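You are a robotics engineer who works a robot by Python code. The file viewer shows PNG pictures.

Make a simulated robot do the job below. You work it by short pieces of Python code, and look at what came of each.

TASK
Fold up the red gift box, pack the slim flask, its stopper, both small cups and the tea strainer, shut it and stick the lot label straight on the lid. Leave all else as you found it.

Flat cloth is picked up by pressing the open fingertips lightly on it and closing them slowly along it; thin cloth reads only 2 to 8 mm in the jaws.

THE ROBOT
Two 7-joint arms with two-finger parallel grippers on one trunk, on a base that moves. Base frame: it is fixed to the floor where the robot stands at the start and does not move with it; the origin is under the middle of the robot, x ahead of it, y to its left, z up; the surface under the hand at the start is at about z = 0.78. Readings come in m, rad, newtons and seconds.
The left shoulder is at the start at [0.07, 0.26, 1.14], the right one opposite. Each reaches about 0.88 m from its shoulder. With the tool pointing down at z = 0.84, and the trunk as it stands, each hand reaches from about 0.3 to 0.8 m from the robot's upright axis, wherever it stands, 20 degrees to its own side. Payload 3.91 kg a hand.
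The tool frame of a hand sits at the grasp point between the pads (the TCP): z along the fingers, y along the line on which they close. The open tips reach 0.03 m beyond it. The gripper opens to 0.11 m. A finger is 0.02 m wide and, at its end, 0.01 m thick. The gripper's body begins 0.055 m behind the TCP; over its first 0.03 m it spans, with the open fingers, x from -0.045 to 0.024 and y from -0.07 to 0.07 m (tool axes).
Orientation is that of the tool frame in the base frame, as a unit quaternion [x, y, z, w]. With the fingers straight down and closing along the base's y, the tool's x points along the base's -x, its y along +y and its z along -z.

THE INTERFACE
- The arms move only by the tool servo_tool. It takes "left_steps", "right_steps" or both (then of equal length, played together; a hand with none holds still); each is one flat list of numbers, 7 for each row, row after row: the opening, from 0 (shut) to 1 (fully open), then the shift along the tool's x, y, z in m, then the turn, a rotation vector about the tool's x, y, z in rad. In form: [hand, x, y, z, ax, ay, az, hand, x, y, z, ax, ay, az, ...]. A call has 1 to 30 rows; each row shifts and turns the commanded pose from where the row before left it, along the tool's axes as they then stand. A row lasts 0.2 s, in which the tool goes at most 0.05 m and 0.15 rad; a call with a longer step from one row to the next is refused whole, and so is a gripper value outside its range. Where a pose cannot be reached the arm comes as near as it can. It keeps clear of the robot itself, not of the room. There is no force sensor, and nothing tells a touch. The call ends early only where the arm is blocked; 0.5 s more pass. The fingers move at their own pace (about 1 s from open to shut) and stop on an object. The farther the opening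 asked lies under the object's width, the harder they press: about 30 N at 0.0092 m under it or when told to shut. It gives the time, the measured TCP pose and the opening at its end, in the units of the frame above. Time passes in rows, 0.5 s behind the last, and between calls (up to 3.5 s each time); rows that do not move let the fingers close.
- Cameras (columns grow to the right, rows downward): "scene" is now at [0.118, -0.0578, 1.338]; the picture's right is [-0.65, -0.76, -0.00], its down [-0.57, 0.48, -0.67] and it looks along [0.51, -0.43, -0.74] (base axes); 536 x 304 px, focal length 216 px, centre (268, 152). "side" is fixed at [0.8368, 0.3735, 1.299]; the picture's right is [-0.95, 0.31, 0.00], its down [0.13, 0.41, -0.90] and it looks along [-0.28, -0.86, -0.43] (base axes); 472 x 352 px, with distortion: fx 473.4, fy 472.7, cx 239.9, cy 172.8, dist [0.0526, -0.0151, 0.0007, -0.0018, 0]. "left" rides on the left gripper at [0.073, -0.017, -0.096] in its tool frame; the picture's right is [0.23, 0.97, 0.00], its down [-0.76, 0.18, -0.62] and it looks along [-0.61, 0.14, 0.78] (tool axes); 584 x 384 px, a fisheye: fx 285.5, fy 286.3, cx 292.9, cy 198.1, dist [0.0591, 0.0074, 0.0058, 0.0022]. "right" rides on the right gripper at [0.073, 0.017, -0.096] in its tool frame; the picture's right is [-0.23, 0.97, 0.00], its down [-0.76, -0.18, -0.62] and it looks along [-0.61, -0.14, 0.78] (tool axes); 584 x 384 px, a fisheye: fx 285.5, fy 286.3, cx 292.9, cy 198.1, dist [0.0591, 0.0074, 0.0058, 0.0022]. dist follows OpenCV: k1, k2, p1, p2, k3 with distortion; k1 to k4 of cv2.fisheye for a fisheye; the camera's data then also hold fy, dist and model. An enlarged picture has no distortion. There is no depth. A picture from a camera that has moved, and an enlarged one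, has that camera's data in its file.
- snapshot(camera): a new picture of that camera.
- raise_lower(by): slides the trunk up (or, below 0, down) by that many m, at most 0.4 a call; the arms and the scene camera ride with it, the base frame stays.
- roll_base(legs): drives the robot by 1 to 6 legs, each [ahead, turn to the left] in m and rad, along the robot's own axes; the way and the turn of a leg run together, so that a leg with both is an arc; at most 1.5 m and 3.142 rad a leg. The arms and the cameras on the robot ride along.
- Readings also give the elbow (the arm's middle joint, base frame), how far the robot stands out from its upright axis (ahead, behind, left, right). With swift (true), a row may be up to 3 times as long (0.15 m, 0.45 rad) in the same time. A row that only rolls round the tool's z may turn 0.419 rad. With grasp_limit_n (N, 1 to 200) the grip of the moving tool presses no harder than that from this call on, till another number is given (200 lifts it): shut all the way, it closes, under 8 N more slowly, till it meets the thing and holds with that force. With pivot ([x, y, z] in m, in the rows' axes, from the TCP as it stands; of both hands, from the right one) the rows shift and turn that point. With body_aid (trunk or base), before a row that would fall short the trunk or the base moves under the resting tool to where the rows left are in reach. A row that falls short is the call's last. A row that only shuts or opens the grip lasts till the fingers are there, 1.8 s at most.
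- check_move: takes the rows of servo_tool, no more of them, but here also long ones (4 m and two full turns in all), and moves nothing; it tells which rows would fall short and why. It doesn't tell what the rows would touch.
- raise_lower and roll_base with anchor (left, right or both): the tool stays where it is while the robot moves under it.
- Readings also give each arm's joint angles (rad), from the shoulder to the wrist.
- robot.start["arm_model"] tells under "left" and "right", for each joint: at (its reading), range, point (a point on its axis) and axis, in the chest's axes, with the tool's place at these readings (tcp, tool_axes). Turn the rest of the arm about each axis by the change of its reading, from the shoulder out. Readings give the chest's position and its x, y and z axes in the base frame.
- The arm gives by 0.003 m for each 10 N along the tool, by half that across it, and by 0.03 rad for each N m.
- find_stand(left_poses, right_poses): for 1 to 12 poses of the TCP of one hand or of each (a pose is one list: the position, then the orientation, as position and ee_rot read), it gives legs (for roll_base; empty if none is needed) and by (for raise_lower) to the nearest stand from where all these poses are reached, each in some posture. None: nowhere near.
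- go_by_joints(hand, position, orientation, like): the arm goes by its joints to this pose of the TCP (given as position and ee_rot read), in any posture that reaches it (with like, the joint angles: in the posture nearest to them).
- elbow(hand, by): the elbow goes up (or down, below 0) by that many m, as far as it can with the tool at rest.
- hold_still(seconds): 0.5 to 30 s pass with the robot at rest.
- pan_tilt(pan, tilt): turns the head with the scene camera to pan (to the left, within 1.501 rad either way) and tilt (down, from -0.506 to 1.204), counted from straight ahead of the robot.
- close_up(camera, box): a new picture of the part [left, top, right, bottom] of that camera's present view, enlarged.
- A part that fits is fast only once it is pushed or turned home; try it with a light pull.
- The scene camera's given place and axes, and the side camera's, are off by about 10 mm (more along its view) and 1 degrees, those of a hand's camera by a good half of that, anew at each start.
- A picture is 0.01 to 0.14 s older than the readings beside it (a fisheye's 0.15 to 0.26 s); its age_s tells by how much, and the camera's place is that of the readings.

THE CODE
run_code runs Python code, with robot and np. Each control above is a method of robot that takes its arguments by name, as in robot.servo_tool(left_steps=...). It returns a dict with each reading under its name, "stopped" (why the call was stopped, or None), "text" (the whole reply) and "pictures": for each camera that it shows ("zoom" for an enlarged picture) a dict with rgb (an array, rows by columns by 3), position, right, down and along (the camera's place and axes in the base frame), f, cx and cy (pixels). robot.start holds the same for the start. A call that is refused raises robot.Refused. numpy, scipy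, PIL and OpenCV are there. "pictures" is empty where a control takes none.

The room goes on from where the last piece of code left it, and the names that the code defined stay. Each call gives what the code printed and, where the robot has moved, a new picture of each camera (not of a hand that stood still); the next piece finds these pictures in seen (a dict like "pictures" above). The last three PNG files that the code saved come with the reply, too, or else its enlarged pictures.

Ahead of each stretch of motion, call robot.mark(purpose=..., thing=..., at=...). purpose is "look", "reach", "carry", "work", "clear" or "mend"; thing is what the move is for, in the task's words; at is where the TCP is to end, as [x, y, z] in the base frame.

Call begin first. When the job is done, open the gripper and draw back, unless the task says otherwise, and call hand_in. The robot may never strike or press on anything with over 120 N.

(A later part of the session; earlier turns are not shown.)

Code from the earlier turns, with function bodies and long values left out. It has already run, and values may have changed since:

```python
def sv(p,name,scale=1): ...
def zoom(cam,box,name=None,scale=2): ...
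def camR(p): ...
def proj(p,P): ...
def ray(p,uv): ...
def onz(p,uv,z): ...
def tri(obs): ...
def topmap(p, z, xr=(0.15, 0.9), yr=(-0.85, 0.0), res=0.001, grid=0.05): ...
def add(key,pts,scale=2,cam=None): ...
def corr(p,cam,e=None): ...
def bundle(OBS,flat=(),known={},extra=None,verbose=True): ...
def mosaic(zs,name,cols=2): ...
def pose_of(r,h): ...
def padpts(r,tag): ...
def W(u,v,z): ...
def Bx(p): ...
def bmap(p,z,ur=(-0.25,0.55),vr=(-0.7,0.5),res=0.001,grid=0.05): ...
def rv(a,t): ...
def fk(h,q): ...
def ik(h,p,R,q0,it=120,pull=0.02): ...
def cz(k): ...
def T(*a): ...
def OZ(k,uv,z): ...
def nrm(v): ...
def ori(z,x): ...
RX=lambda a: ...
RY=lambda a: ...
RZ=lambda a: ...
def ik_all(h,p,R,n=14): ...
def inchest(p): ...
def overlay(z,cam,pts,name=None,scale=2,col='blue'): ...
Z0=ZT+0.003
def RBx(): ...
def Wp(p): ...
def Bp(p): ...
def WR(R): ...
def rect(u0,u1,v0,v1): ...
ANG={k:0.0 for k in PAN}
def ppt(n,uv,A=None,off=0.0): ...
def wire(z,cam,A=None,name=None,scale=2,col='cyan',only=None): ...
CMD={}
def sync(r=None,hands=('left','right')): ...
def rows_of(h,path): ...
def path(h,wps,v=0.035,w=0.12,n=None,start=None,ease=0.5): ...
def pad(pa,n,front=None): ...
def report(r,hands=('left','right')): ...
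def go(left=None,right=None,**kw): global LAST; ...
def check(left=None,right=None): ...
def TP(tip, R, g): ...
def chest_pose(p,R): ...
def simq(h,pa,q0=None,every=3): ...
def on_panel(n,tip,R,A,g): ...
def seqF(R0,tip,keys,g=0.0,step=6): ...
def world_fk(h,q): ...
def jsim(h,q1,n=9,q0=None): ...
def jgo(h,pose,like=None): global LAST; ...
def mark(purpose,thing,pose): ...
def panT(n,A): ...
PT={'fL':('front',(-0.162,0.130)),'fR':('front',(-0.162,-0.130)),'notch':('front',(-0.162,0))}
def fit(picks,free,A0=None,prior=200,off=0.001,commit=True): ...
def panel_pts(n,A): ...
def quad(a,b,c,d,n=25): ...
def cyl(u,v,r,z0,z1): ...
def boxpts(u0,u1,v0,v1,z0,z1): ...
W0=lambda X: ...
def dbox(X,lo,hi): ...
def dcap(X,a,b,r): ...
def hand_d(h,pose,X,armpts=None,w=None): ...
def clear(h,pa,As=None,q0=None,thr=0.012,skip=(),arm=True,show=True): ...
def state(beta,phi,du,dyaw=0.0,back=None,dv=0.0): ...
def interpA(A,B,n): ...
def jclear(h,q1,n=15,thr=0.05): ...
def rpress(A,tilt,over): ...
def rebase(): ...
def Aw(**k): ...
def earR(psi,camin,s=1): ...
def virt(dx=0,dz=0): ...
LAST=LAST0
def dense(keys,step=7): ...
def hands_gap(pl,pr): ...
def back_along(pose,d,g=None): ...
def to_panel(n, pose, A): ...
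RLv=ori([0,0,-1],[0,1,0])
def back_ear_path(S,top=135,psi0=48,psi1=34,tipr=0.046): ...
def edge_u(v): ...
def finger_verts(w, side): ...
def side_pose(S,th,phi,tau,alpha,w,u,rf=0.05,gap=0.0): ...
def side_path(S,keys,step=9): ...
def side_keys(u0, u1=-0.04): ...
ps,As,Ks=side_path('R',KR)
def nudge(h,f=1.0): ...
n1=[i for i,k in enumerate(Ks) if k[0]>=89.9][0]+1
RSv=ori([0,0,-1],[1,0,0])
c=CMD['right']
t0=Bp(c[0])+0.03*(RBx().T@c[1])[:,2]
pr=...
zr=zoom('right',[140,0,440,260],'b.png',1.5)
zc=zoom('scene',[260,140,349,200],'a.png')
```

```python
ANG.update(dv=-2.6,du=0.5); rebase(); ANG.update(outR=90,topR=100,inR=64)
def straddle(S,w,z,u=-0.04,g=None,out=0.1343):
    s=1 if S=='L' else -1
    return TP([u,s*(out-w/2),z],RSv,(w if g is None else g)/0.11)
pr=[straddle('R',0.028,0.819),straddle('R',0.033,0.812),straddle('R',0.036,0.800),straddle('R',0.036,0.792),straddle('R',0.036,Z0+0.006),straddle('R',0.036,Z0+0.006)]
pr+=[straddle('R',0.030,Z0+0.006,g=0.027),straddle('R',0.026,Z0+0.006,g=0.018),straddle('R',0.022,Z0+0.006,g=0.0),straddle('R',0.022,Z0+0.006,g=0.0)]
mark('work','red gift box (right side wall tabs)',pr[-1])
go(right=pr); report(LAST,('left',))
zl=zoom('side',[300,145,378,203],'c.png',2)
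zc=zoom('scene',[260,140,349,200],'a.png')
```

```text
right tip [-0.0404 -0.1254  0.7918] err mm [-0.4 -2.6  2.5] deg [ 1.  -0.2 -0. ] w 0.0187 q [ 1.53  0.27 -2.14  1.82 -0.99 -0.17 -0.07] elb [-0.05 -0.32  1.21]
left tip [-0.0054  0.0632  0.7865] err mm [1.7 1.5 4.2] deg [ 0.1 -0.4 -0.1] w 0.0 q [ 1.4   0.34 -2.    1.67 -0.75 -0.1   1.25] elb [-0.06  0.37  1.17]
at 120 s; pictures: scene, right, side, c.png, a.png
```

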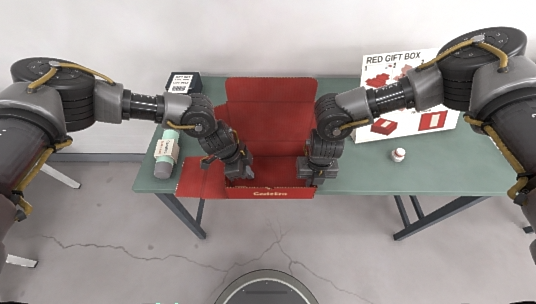

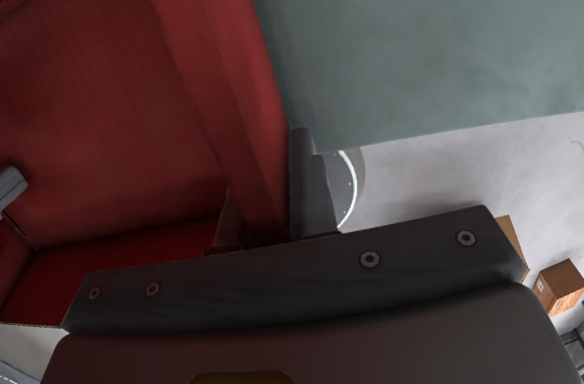

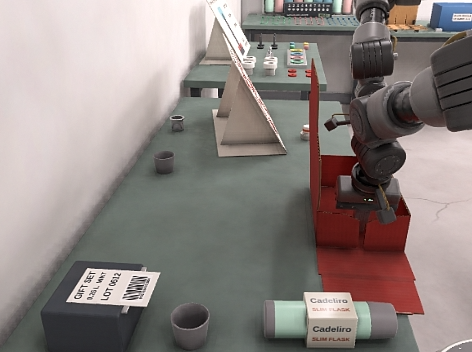

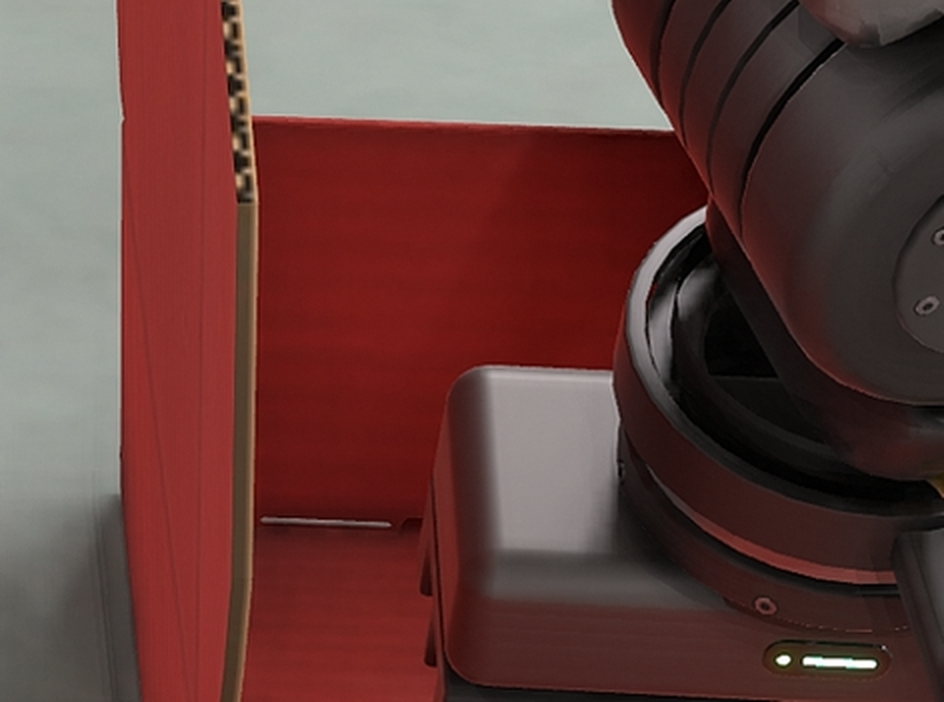

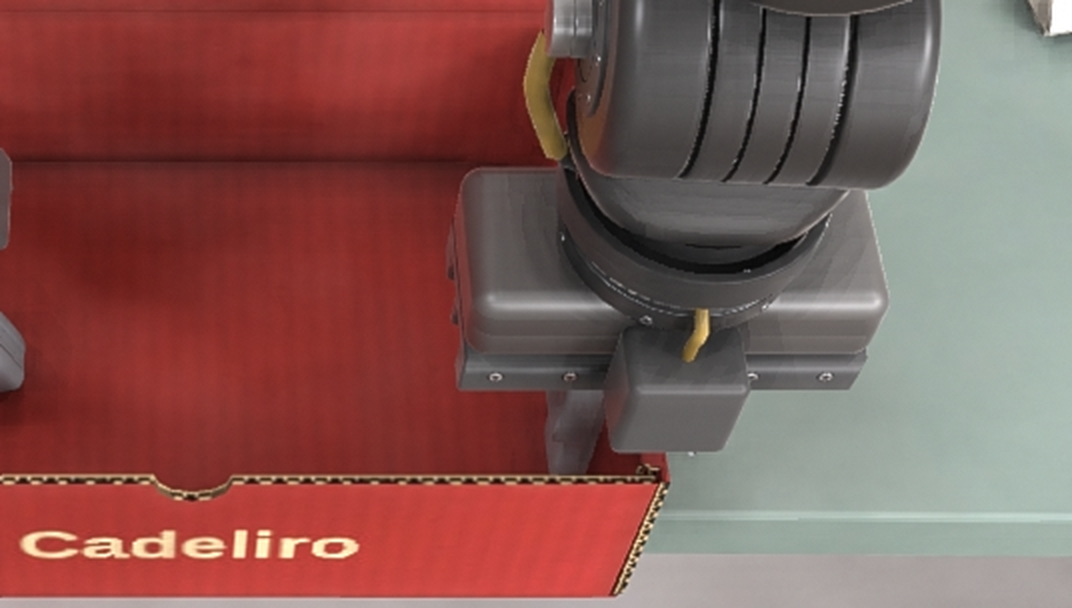

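```python
pr=[straddle('R',w,Z0+0.007,g=0.0) for w in (0.017,0.013,0.010,0.009,0.009,0.009)]
go(right=pr); report(LAST,('left',))
zl=zoom('side',[300,145,378,203],'c.png',2)
zr=zoom('right',[140,0,440,260],'b.png',1.5)
```

```text
right tip [-0.0402 -0.1293  0.7899] err mm [-0.2  0.5 -0.4] deg [0.  0.  0.1] w 0.0087 q [ 1.57  0.26 -2.17  1.84 -0.99 -0.14 -0.05] elb [-0.05 -0.32  1.22]
left tip [-0.0059  0.0647  0.7865] err mm [1.2 3.  4.2] deg [ 0.  -0.3  0.2] w 0.0 q [ 1.42  0.35 -1.99  1.69 -0.76 -0.1   1.27] elb [-0.05  0.37  1.16]
at 122 s; pictures: scene, side, c.png, b.png
```

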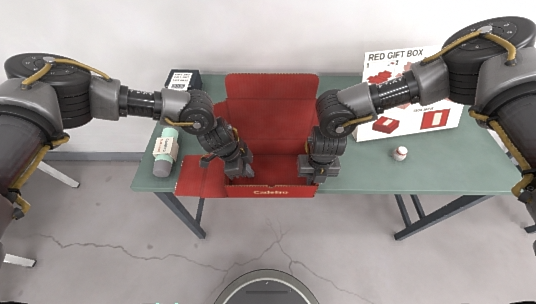

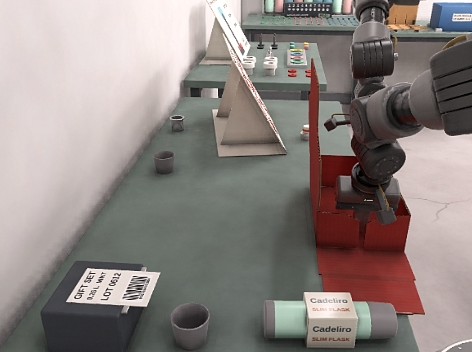

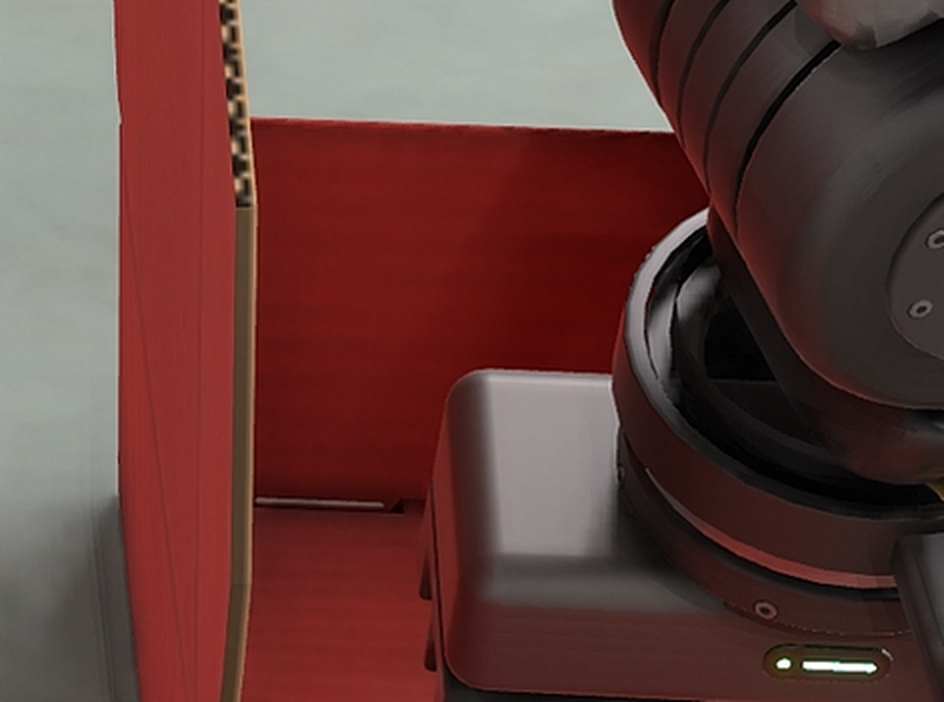

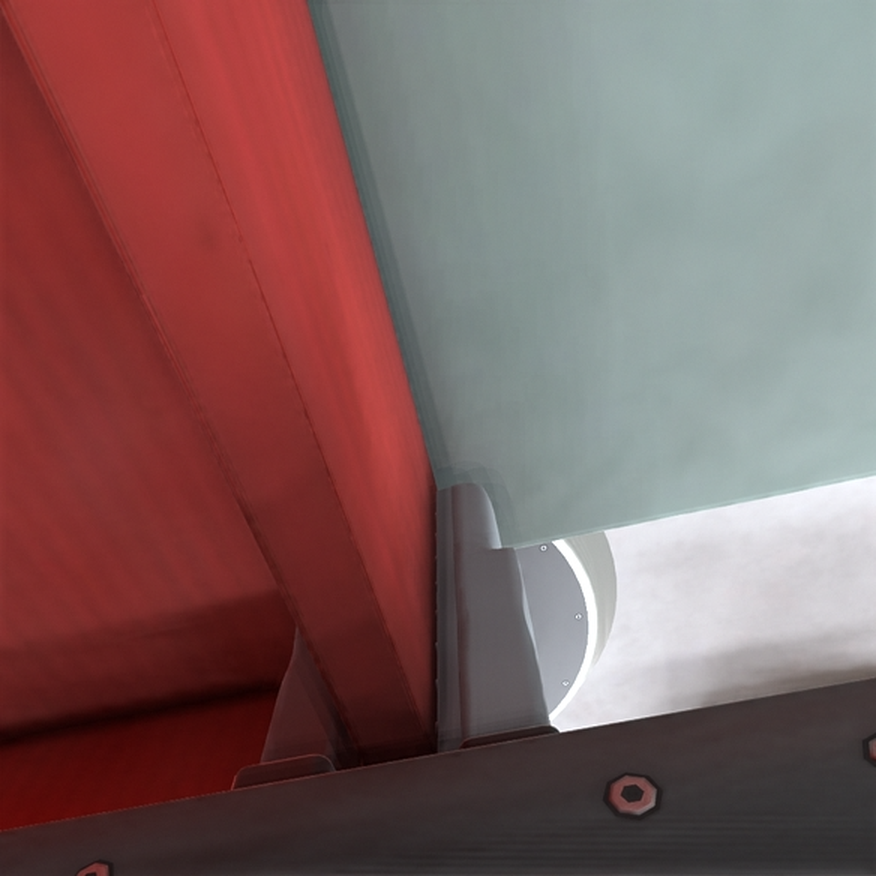

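```python
pr=[straddle('R',0.009,z,g=0.0065) for z in (Z0+0.007,Z0+0.006,Z0+0.004,Z0+0.0025,Z0+0.0025)]
go(right=pr)
zl=zoom('side',[300,165,350,202],'c.png',2)
```

```text
right tip [-0.0396 -0.128   0.7901] err mm [0.4 1.8 4.3] deg [ 0.  0. -0.] w 0.0095 q [ 1.57  0.26 -2.17  1.83 -0.99 -0.15 -0.05] elb [-0.05 -0.32  1.22]
at 123 s; pictures: scene, side, c.png
```

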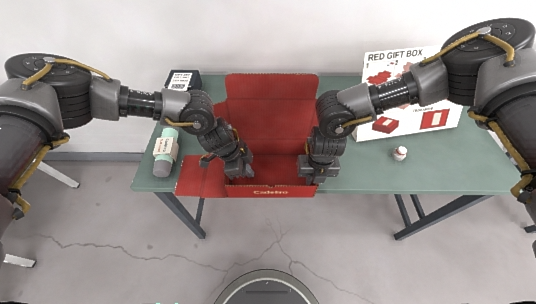

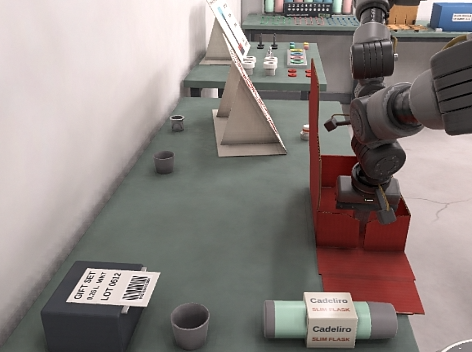

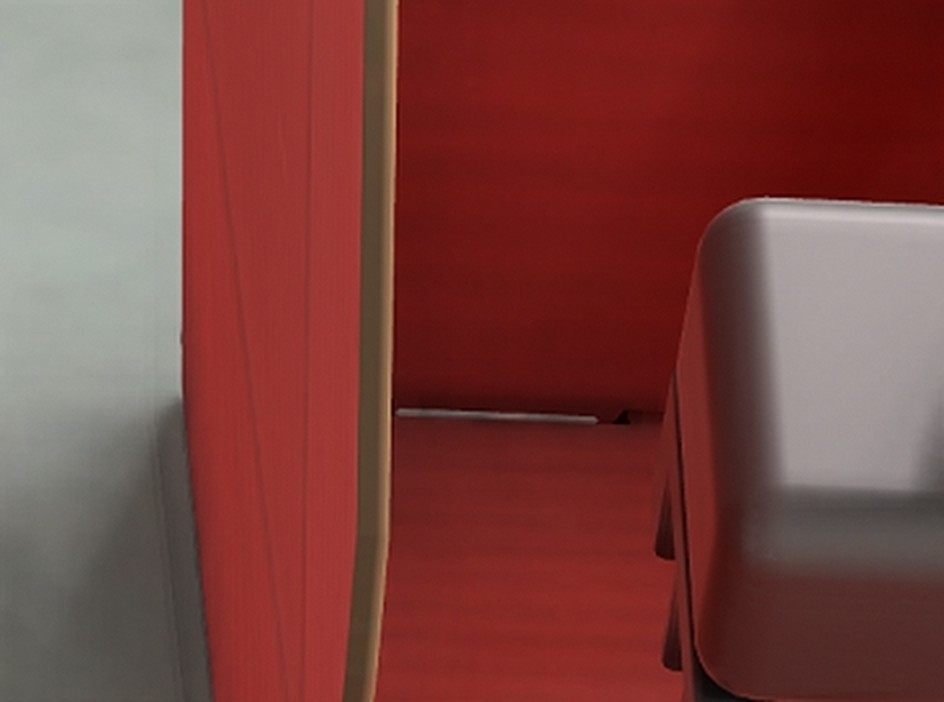

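```python
pr=[TP([-0.04,-0.1293,Z0+0.006],RSv,0.012/0.11),TP([-0.04,-0.1293,Z0+0.008],RSv,0.02/0.11),TP([-0.04,-0.1293,Z0+0.010],RSv,0.022/0.11)]
go(right=pr)
zl=zoom('side',[300,145,378,203],'c.png',2)
zr=zoom('right',[140,0,440,260],'b.png',1.5)
```

```text
right tip [-0.0407 -0.1278  0.7947] err mm [-0.8  1.5  1.4] deg [ 0.  -0.1 -0. ] w 0.0224 q [ 1.58  0.26 -2.16  1.84 -1.   -0.15 -0.04] elb [-0.05 -0.32  1.22]
at 124 s; pictures: scene, right, side, c.png, b.png
```

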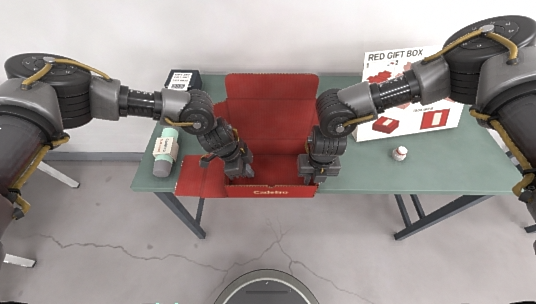

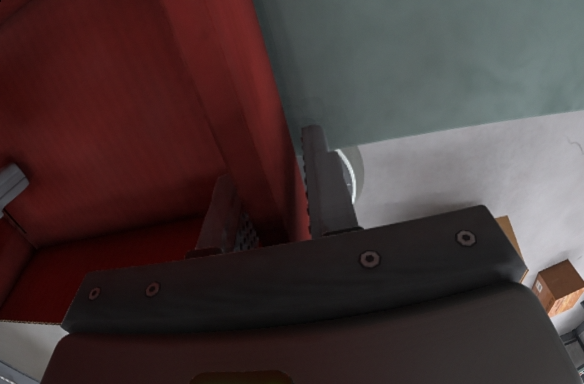

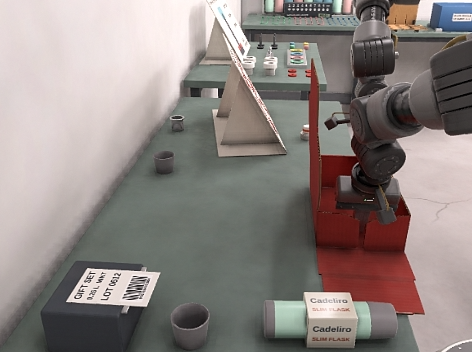

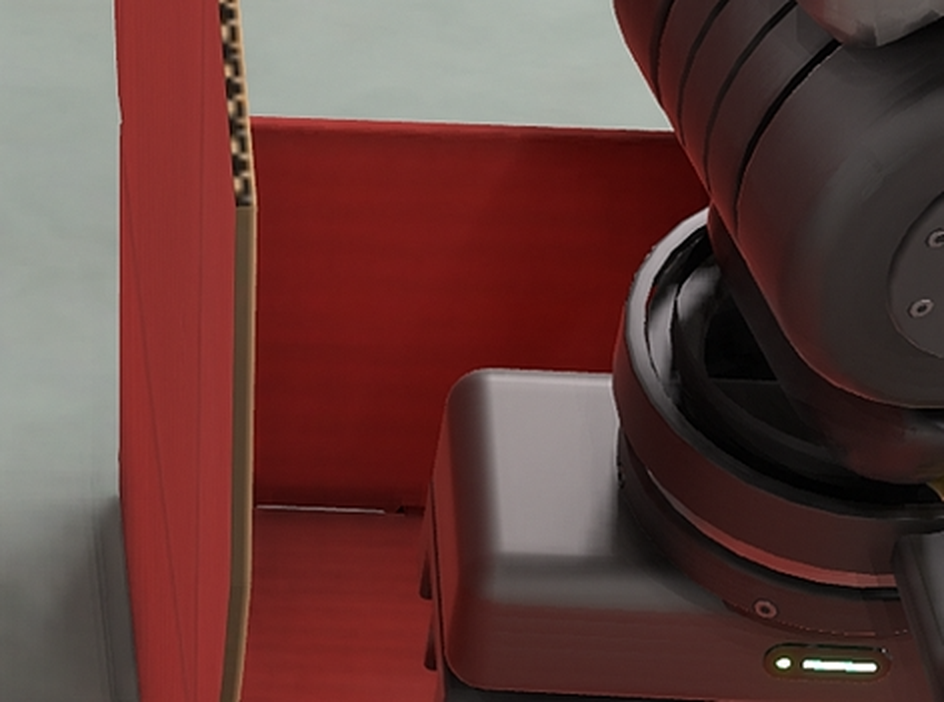

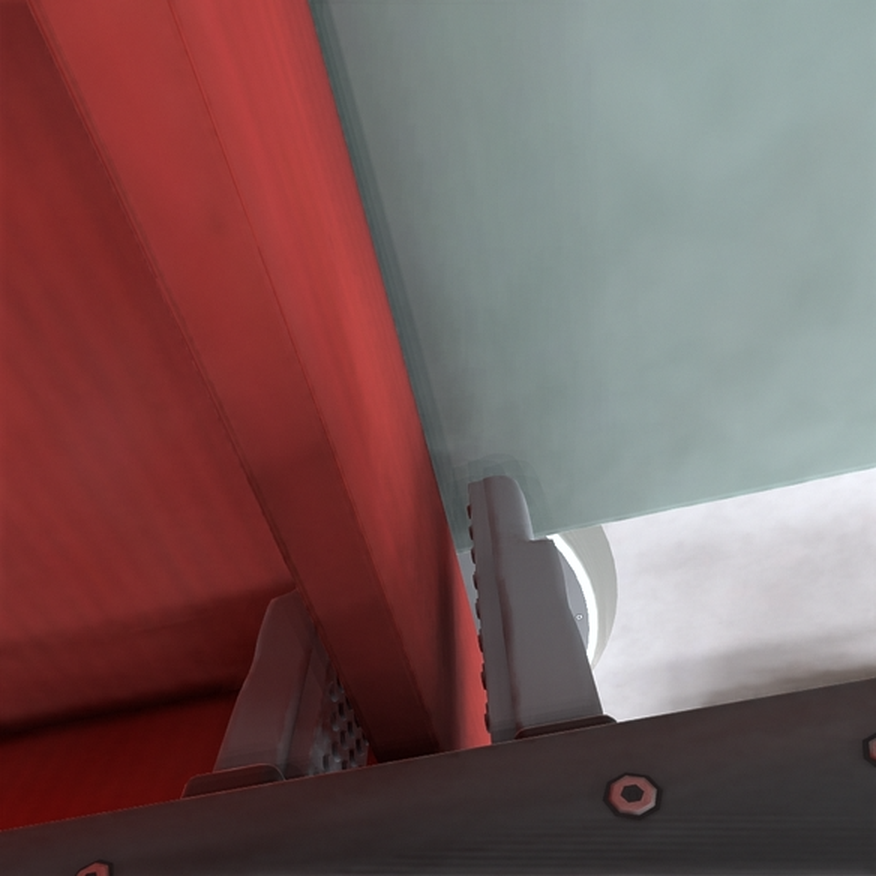

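```python
ztop=Z0+0.0825
pr=path('right',[TP([-0.038,-0.1293,ztop+0.010],RSv,0.2)],v=0.035)+[TP([-0.035,-0.129,ztop+0.012],RSv,0.0),TP([-0.035,-0.129,ztop+0.004],RSv,0.0),TP([-0.035,-0.129,ztop],RSv,0.0)]
mark('work','red gift box (right side wall tabs)',pr[-1])
go(right=pr)
go(right=[TP([-0.035,-0.129,ztop-d],RSv,0.0) for d in (0.003,0.006,0.008,0.008)])
zl=zoom('side',[300,165,350,202],'c.png',2)
```

```text
right tip [-0.0352 -0.127   0.8667] err mm [-0.1  1.9  0.9] deg [ 0.1  0.1 -0. ] w 0.0001 q [ 1.72  0.29 -2.1   1.94 -1.07 -0.03  0.03] elb [-0.05 -0.33  1.28]
right tip [-0.0346 -0.1277  0.8642] err mm [0.4 1.2 6.4] deg [ 0.1  0.  -0. ] w 0.0001 q [ 1.72  0.29 -2.1   1.94 -1.07 -0.04  0.02] elb [-0.05 -0.33  1.27]
at 127 s; pictures: scene, right, side, c.png
```

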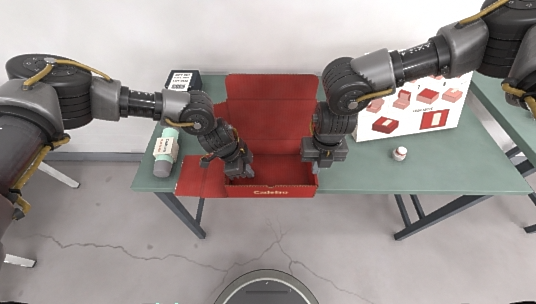

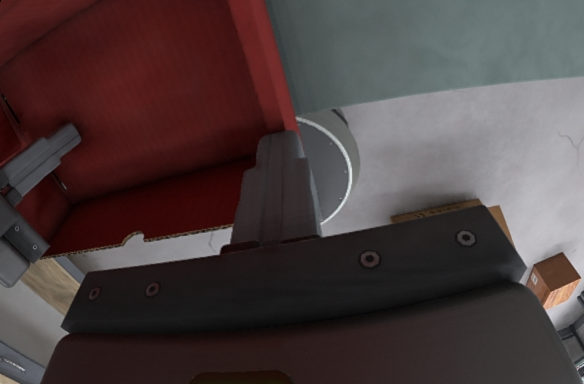

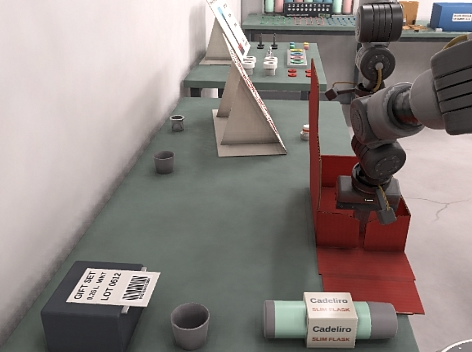

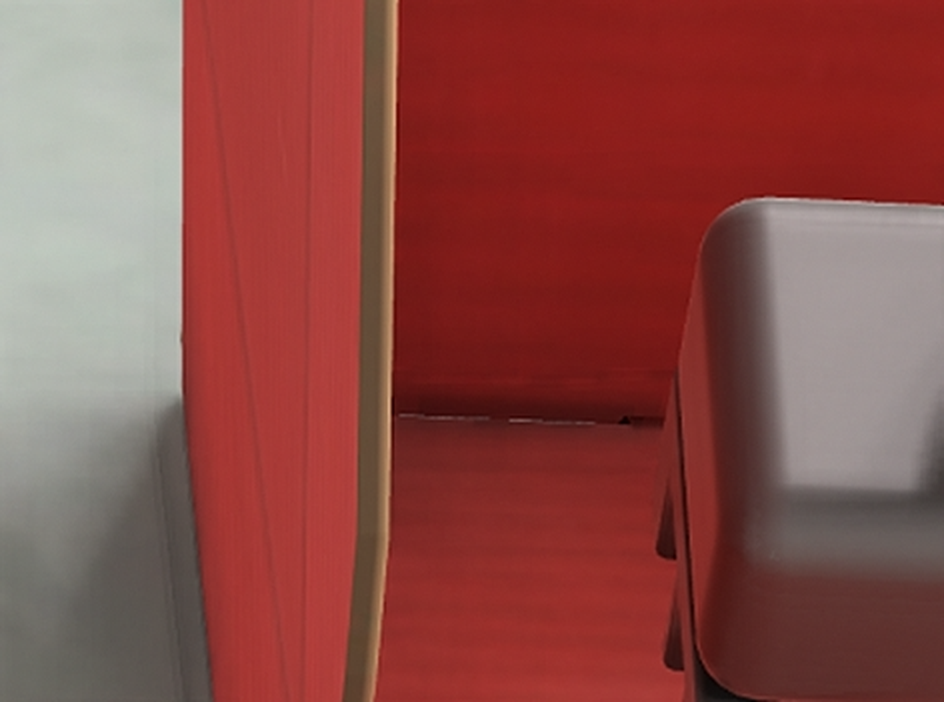

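```python
go(right=[TP([-0.035,-0.129,ztop-d],RSv,0.0) for d in (0.010,0.012,0.012)])
z1_=zoom('side',[300,165,350,202])
mark('clear','red gift box (right side wall)',TP([-0.03,-0.125,ztop+0.02],RSv,0))
go(right=[TP([-0.035,-0.129,ztop-0.002],RSv,0.0),TP([-0.033,-0.127,ztop+0.014],RSv,0.0)])
z2_=zoom('side',[300,165,350,202]); mosaic([z1_,z2_],'c.png')
zc=zoom('scene',[165,55,385,205],'b.png',2)
```

```text
right tip [-0.0346 -0.1275  0.8637] err mm [0.4 1.5 9.9] deg [ 0.1 -0.1 -0.2] w 0.0001 q [ 1.71  0.29 -2.1   1.94 -1.07 -0.04  0.02] elb [-0.05 -0.33  1.27]
right tip [-0.0332 -0.1258  0.8797] err mm [-0.2  1.2 -0.1] deg [-0.   0.1 -0. ] w 0.0001 q [ 1.74  0.3  -2.08  1.95 -1.09 -0.    0.04] elb [-0.06 -0.33  1.28]
tile 472 351
at 128 s; pictures: scene, right, side, c.png, b.png
```

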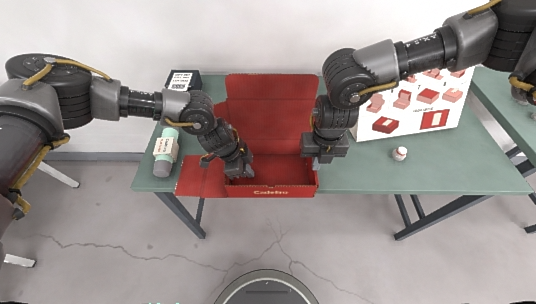

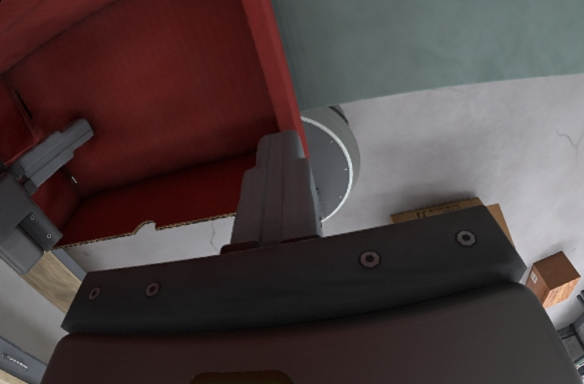

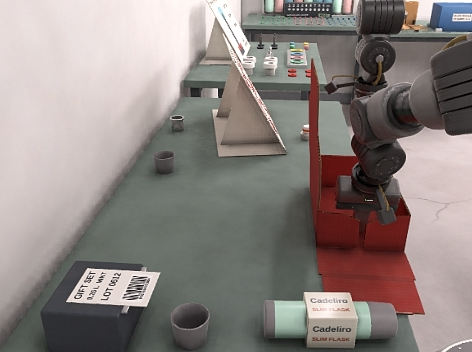

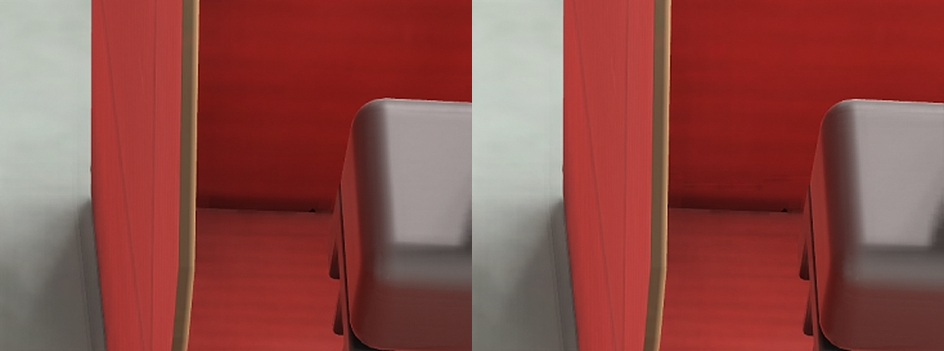

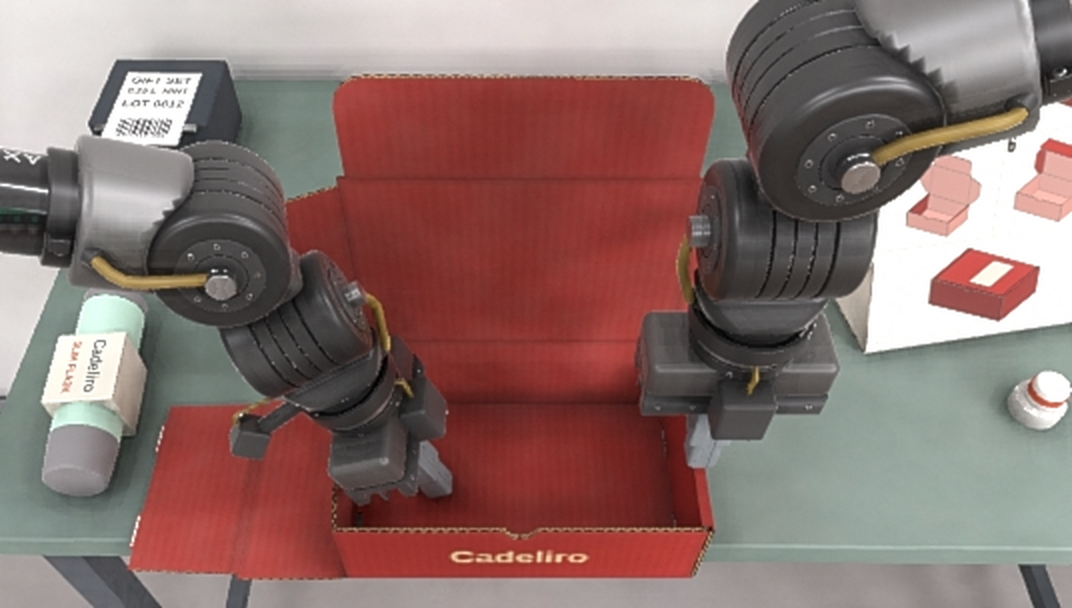

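```python
ANG.update(outR=90,topR=90,inR=90)
zs=zoom('side',[280,130,440,320])
A=fit([(zc,'scene',2,dict(iLF=(130,569),iLB=(171,407),notch=(518,532),fL=(333,530),fR=(707,530),lL=(339,178),oRF=(714,532),oRF0=(695,575))),],['du','dv','dyaw','front','back'],off=0.0005,commit=False)
wire(zs,'side',A,name='a.png',only=['outL','inL','eFL','eBL','inR'])
```

```text
rms 0.86 du -0.7±1.1, dv 2.4±0.6, dyaw -0.1±0.2, front 91.4±1.1, back 87.8±0.6
at 128 s; pictures: a.png
```

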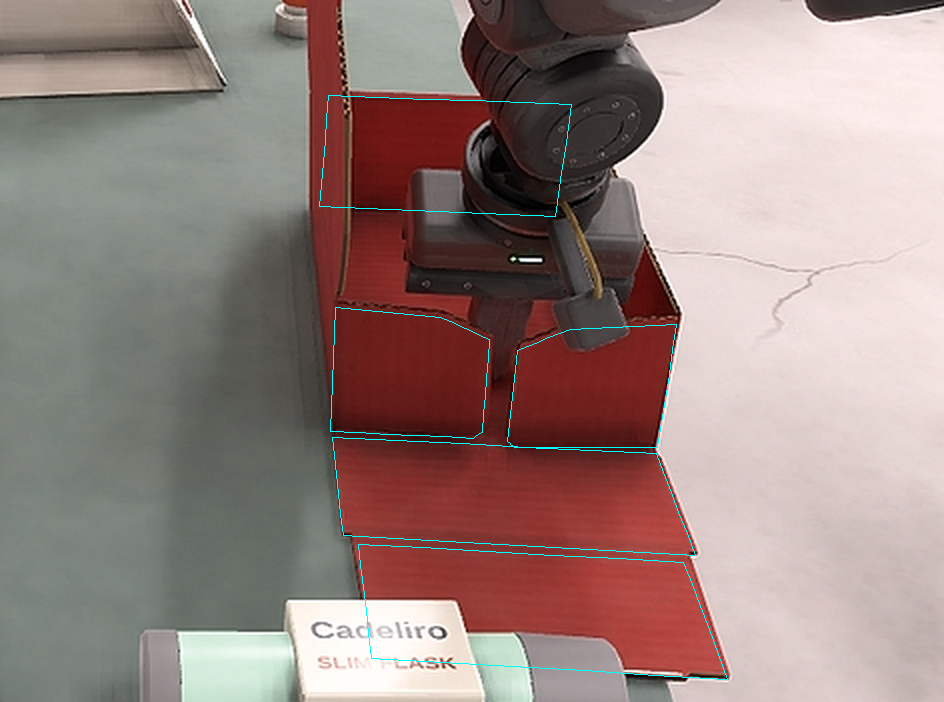

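```python
ANG.update(du=-0.8,dv=1.6,dyaw=-0.1,front=91,back=88); rebase()
holdR=TP([-0.026,-0.052,Z0-0.004],RSv,0)
pr=path('right',[TP([-0.028,-0.085,ztop+0.012],RSv,0),TP([-0.026,-0.056,0.845],RSv,0),TP([-0.026,-0.052,Z0+0.006],RSv,0)],v=0.03)+[holdR]
u0=edge_u(0.27)-0.012; print(u0)
KL=side_keys(u0)[:-1]; p0,_=side_pose('L',*KL[0]); ps,As,Ks=side_path('L',KL)
c=CMD['left']; pre=back_along(p0,0.04); R0b=RBx().T@p0[1]
pl=path('left',[TP([-0.012,0.07,0.83],RX(-18)@RLv,0),TP([-0.02,0.10,0.895],RX(-22)@RLv,0),TP([-0.07,0.24,0.89],RY(45)@R0b,0.02),(back_along(p0,0.055)[0]+[0,0,0.03],WR(RY(8)@R0b),0.02),pre],v=0.035,w=0.13)
pl+=path('left',[p0],start=pre,v=0.018)
q=clear('left',pl,thr=0.02,skip=[('finger','base')])
clear('left',ps,As,q0=q,thr=0.025,skip=[('finger','inL'),('finger','outL'),('finger','topL')]); hands_gap(ps,[holdR])
prd=[tuple(CMD['right'])]*5+pr
hands_gap(pl,prd); clear('right',pr,thr=0.015,skip=[('finger','base'),('finger','table')]); clear('right',[holdR]*len(As),As,thr=0.04,arm=False)
check(left=pl+ps,right=prd)
```

```text
-0.06175739921697612
left 23 rows; ik err 0.0 finger-inL 4@22; finger-table 5@22; body-front 15@0
   qmin [ 0.23  0.34 -1.97  1.53 -0.92 -0.6  -0.69] qmax [ 1.6   1.3  -1.64  2.38  1.18  0.34  1.42]
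left 31 rows; ik err 0.0 finger-eFL 0@18; finger-table 5@0; finger-base 25@19
   qmin [ 0.28  0.47 -1.82  1.61 -1.04 -0.2  -0.86] qmax [ 1.4   1.04 -1.64  2.01  1.06  0.28 -0.21]
gap between hands 61 mm
gap between hands 125 mm
right 8 rows; ik err 0.0 body-front 10@7; body-inR 11@7; body-topR 11@7; cam-lid 14@7; finger-inR 14@0; finger-topR 14@0
   qmin [ 1.5   0.08 -2.08  1.63 -1.11 -0.1  -0.04] qmax [ 1.74  0.26 -2.04  1.92 -1.06  0.01  0.07]
right 31 rows; ik err 0 finger-base -4@0; finger-table -1@0; body-front 10@0; body-inR 11@0; body-topR 11@0; cam-lid 14@0; body-outR 17@0; body-eFR 17@0; body-eBR 26@0; cam-back 36@0; body-inL 38@22
every row is in reach
at 128 s; pictures: scene, side
```

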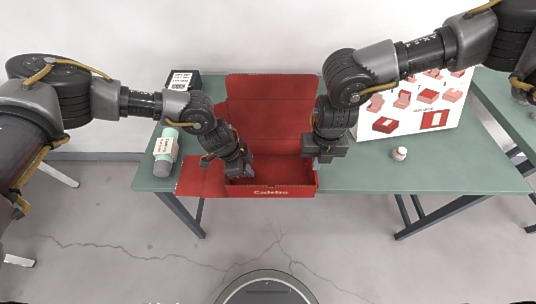

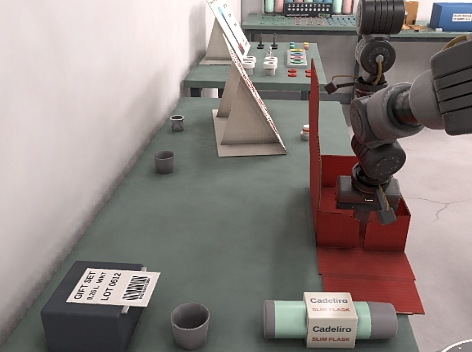

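```python
mark('reach','red gift box (left side wall)',p0)
CMD['left'][0]=CMD['left'][0]+RBx()@np.array([-0.0005,0.0018,0])
CMD['right'][0]=CMD['right'][0]+RBx()@np.array([0,0.001,0])
prd=[tuple(CMD['right'])]*5+pr
go(left=pl,right=prd)
wire(zoom('left',[170,20,420,280]),'left',name='a.png',scale=1.2,only=['outL','inL'])
```

```text
left tip [-0.0608  0.2727  0.7587] err mm [ 0.1  0.5 -2.2] deg [-0.  -0.1  0.2] w 0.0019 q [ 0.31  0.86 -1.74  1.51  1.14  0.28 -0.64] elb [-0.34  0.54  0.97]
right tip [-0.0275 -0.0504  0.7824] err mm [-1.5  1.5  3.1] deg [0.1 0.  0.1] w 0.0001 q [ 1.55  0.06 -2.15  1.65 -0.99 -0.07  0.01] elb [-0.04 -0.25  1.21]
at 133 s; pictures: scene, right, left, side, a.png
```

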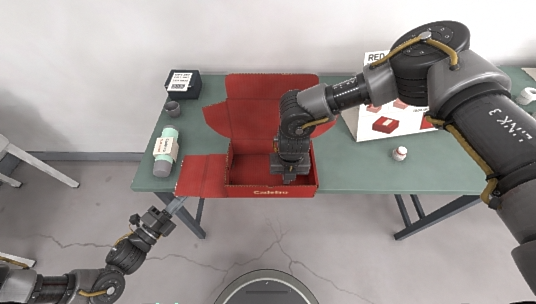

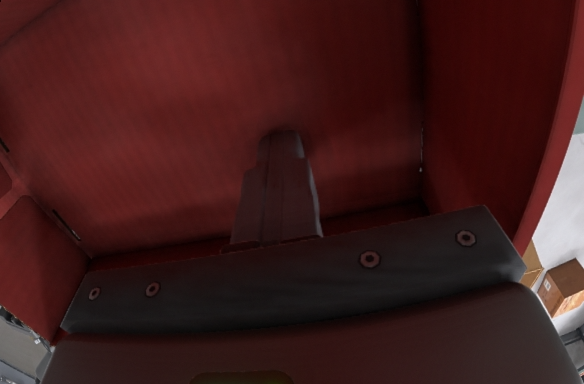

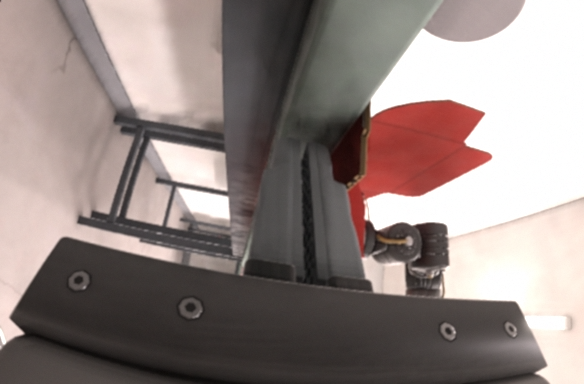

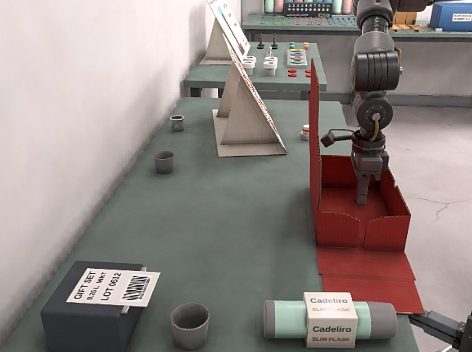

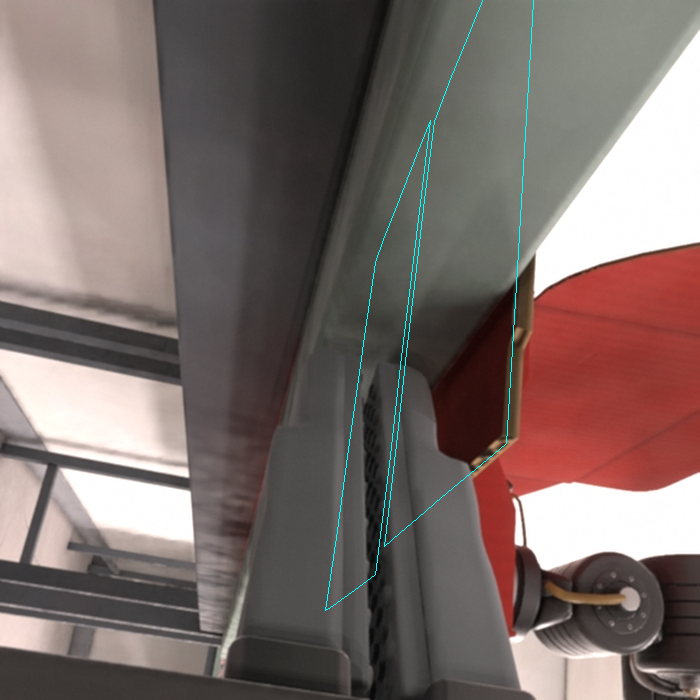

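```python
tL=Bp(ps[-1][0])+0.03*(RBx().T@ps[-1][1])[:,2]; print(tL,ps[-1][2]*0.11)
down=[TP([-0.04,0.1160,0.806],RX(-9)@RSv,0.036/0.11),TP([-0.04,0.1163,0.797],RX(-3)@RSv,0.036/0.11),straddle('L',0.036,Z0+0.007),straddle('L',0.036,Z0+0.007)]
print(RBx().T@ps[-1][1],RX(-9)@RSv)
mark('work','red gift box (left side wall)',down[-1])
n1=[i for i,k in enumerate(Ks) if k[0]>=89.9][0]+1
go(left=ps[:n1],right=[TP([-0.026,-0.052,Z0-0.005],RSv,0)])
za=wire(zoom('scene',[150,70,330,205]),'scene',As[n1-1],name='a.png',only=['outL','inL','topL','base'])
```

```text
[-0.04   0.117  0.817] 0.036
[[ 1.     -0.     -0.    ]
 [ 0.     -0.9659 -0.2588]
 [ 0.      0.2588 -0.9659]] [[ 1.      0.      0.    ]
 [ 0.     -0.9877 -0.1564]
 [ 0.      0.1564 -0.9877]]
left tip [-0.0388  0.1241  0.8636] err mm [ 0.9  2.3 -1.2] deg [ 0.2 -0.3 -0.2] w 0.0918 q [ 0.94  0.96 -1.85  2.    0.22  0.04 -0.82] elb [-0.22  0.56  1.08]
right tip [-0.0274 -0.0505  0.7824] err mm [-1.4  1.5  4.1] deg [0.  0.  0.1] w 0.0001 q [ 1.55  0.06 -2.15  1.65 -0.99 -0.07  0.01] elb [-0.04 -0.25  1.21]
at 137 s; pictures: scene, left, side, a.png
```

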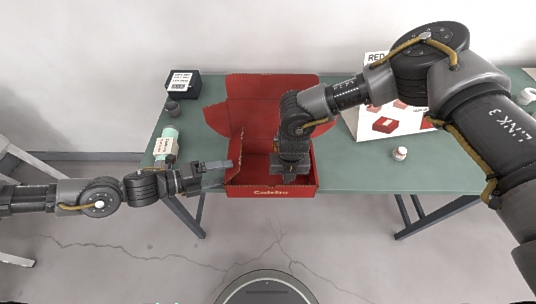

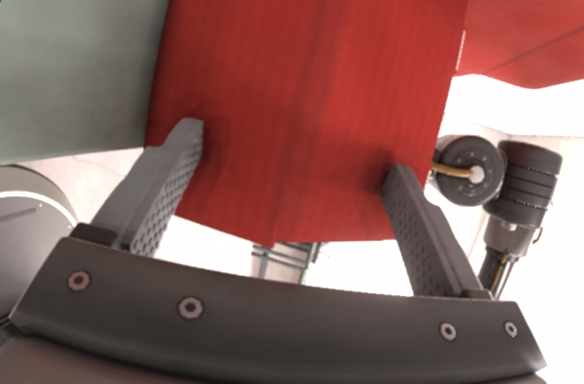

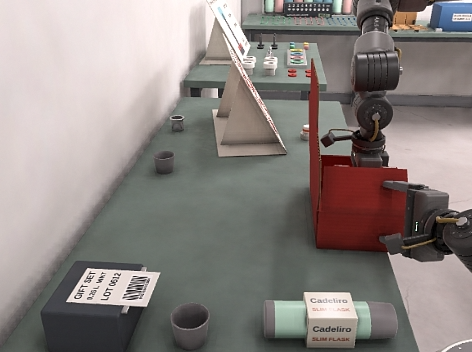

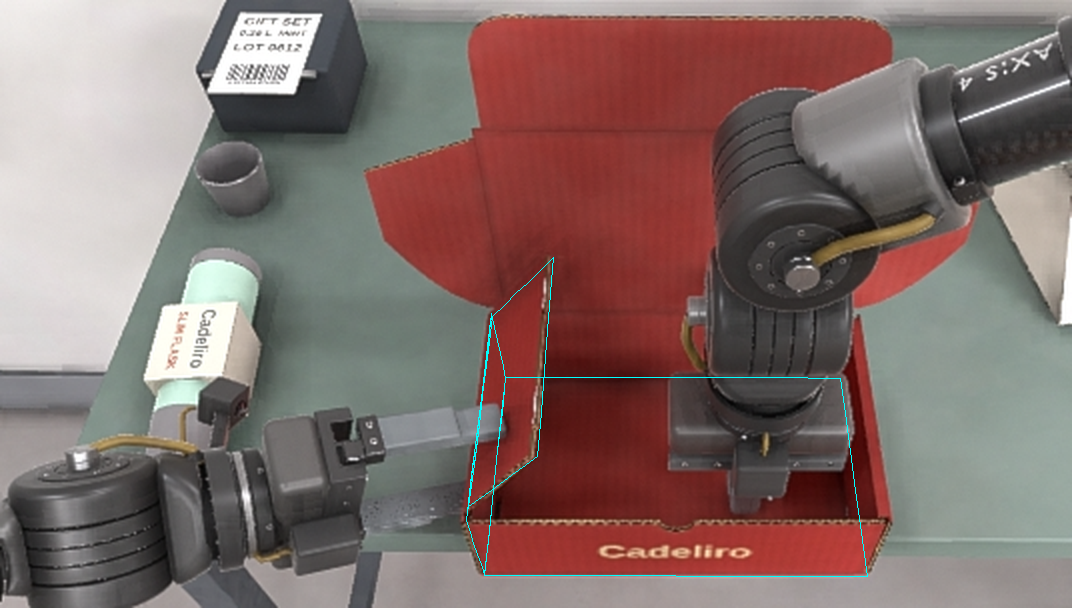

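```python
sq=[straddle('L',0.030,Z0+0.007,g=0.026),straddle('L',0.025,Z0+0.007,g=0.016),straddle('L',0.020,Z0+0.007,g=0.0)]+[straddle('L',w,Z0+0.007,g=0.0) for w in (0.016,0.012,0.009,0.009)]
go(left=ps[n1:]+down)
go(left=sq); report(LAST,('right',))
zr=zoom('right',[0,110,200,290],'b.png',1.5)
```

```text
left tip [-0.039   0.1164  0.7913] err mm [0.8 0.1 1. ] deg [ 0.1 -0.3 -0.1] w 0.0355 q [ 1.57  0.19 -2.12  1.81 -1.04 -0.13  0.02] elb [-0.04  0.32  1.21]
left tip [-0.0406  0.1287  0.7914] err mm [-0.9 -1.1  1.1] deg [-0.  -0.5  0.1] w 0.0086 q [ 1.57  0.22 -2.12  1.83 -1.03 -0.14  0.  ] elb [-0.04  0.33  1.21]
right tip [-0.0271 -0.0518  0.7831] err mm [-1.2  0.1  4.8] deg [ 0.  -0.2  0.1] w 0.0001 q [ 1.56  0.06 -2.14  1.67 -1.   -0.06  0.02] elb [-0.04 -0.25  1.21]
at 142 s; pictures: scene, left, side, b.png
```

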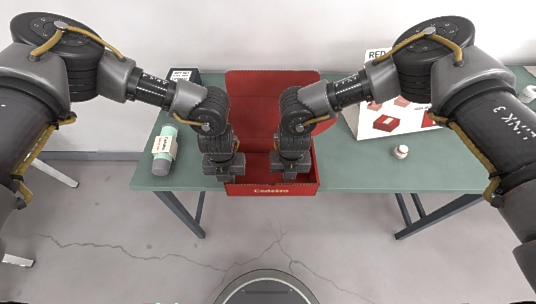

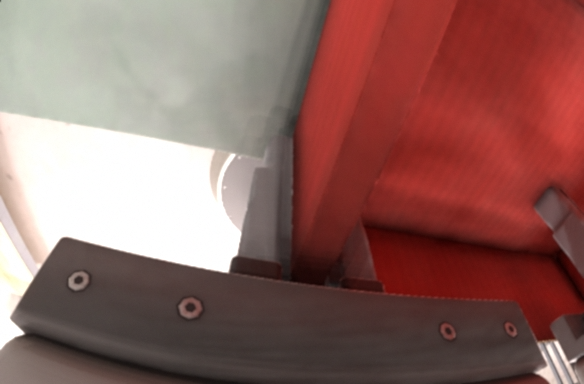

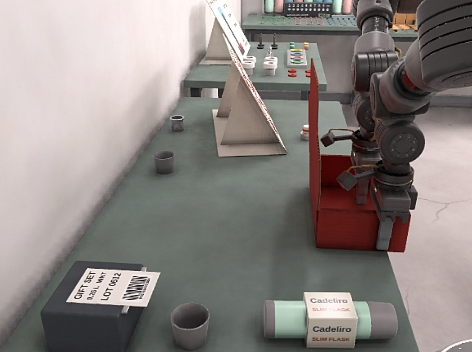

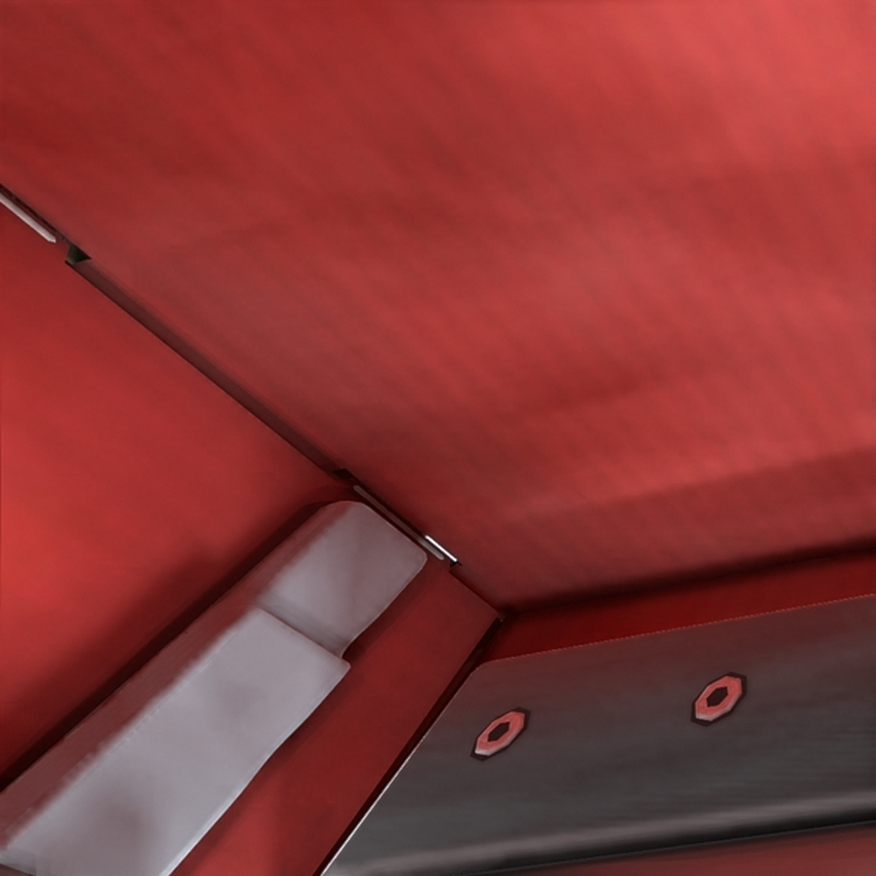

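```python
mark('work','red gift box (left side wall tabs)',TP([-0.035,0.129,ztop],RSv,0))
pl=[straddle('L',0.009,z,g=0.0065) for z in (Z0+0.007,Z0+0.006,Z0+0.004,Z0+0.004)]+[TP([-0.04,0.1295,Z0+0.007],RSv,0.012/0.11),TP([-0.04,0.1295,Z0+0.010],RSv,0.02/0.11)]
go(left=pl)
za=zoom('right',[0,110,200,290])
pl=path('left',[TP([-0.038,0.1295,ztop+0.010],RSv,0.19)],v=0.035)+[TP([-0.035,0.129,ztop+0.012],RSv,0.0),TP([-0.035,0.129,ztop+0.004],RSv,0.0)]+[TP([-0.035,0.129,ztop-d],RSv,0.0) for d in (0.0,0.004,0.008,0.011,0.012,0.012)]
sv(za,'a.png',1.2)
```

```text
left tip [-0.0403  0.1283  0.7923] err mm [-0.3 -1.  -1. ] deg [-0.2 -0.2  0.1] w 0.0204 q [ 1.57  0.23 -2.12  1.84 -1.03 -0.14  0.  ] elb [-0.04  0.33  1.21]
at 144 s; pictures: scene, left, side, a.png
```

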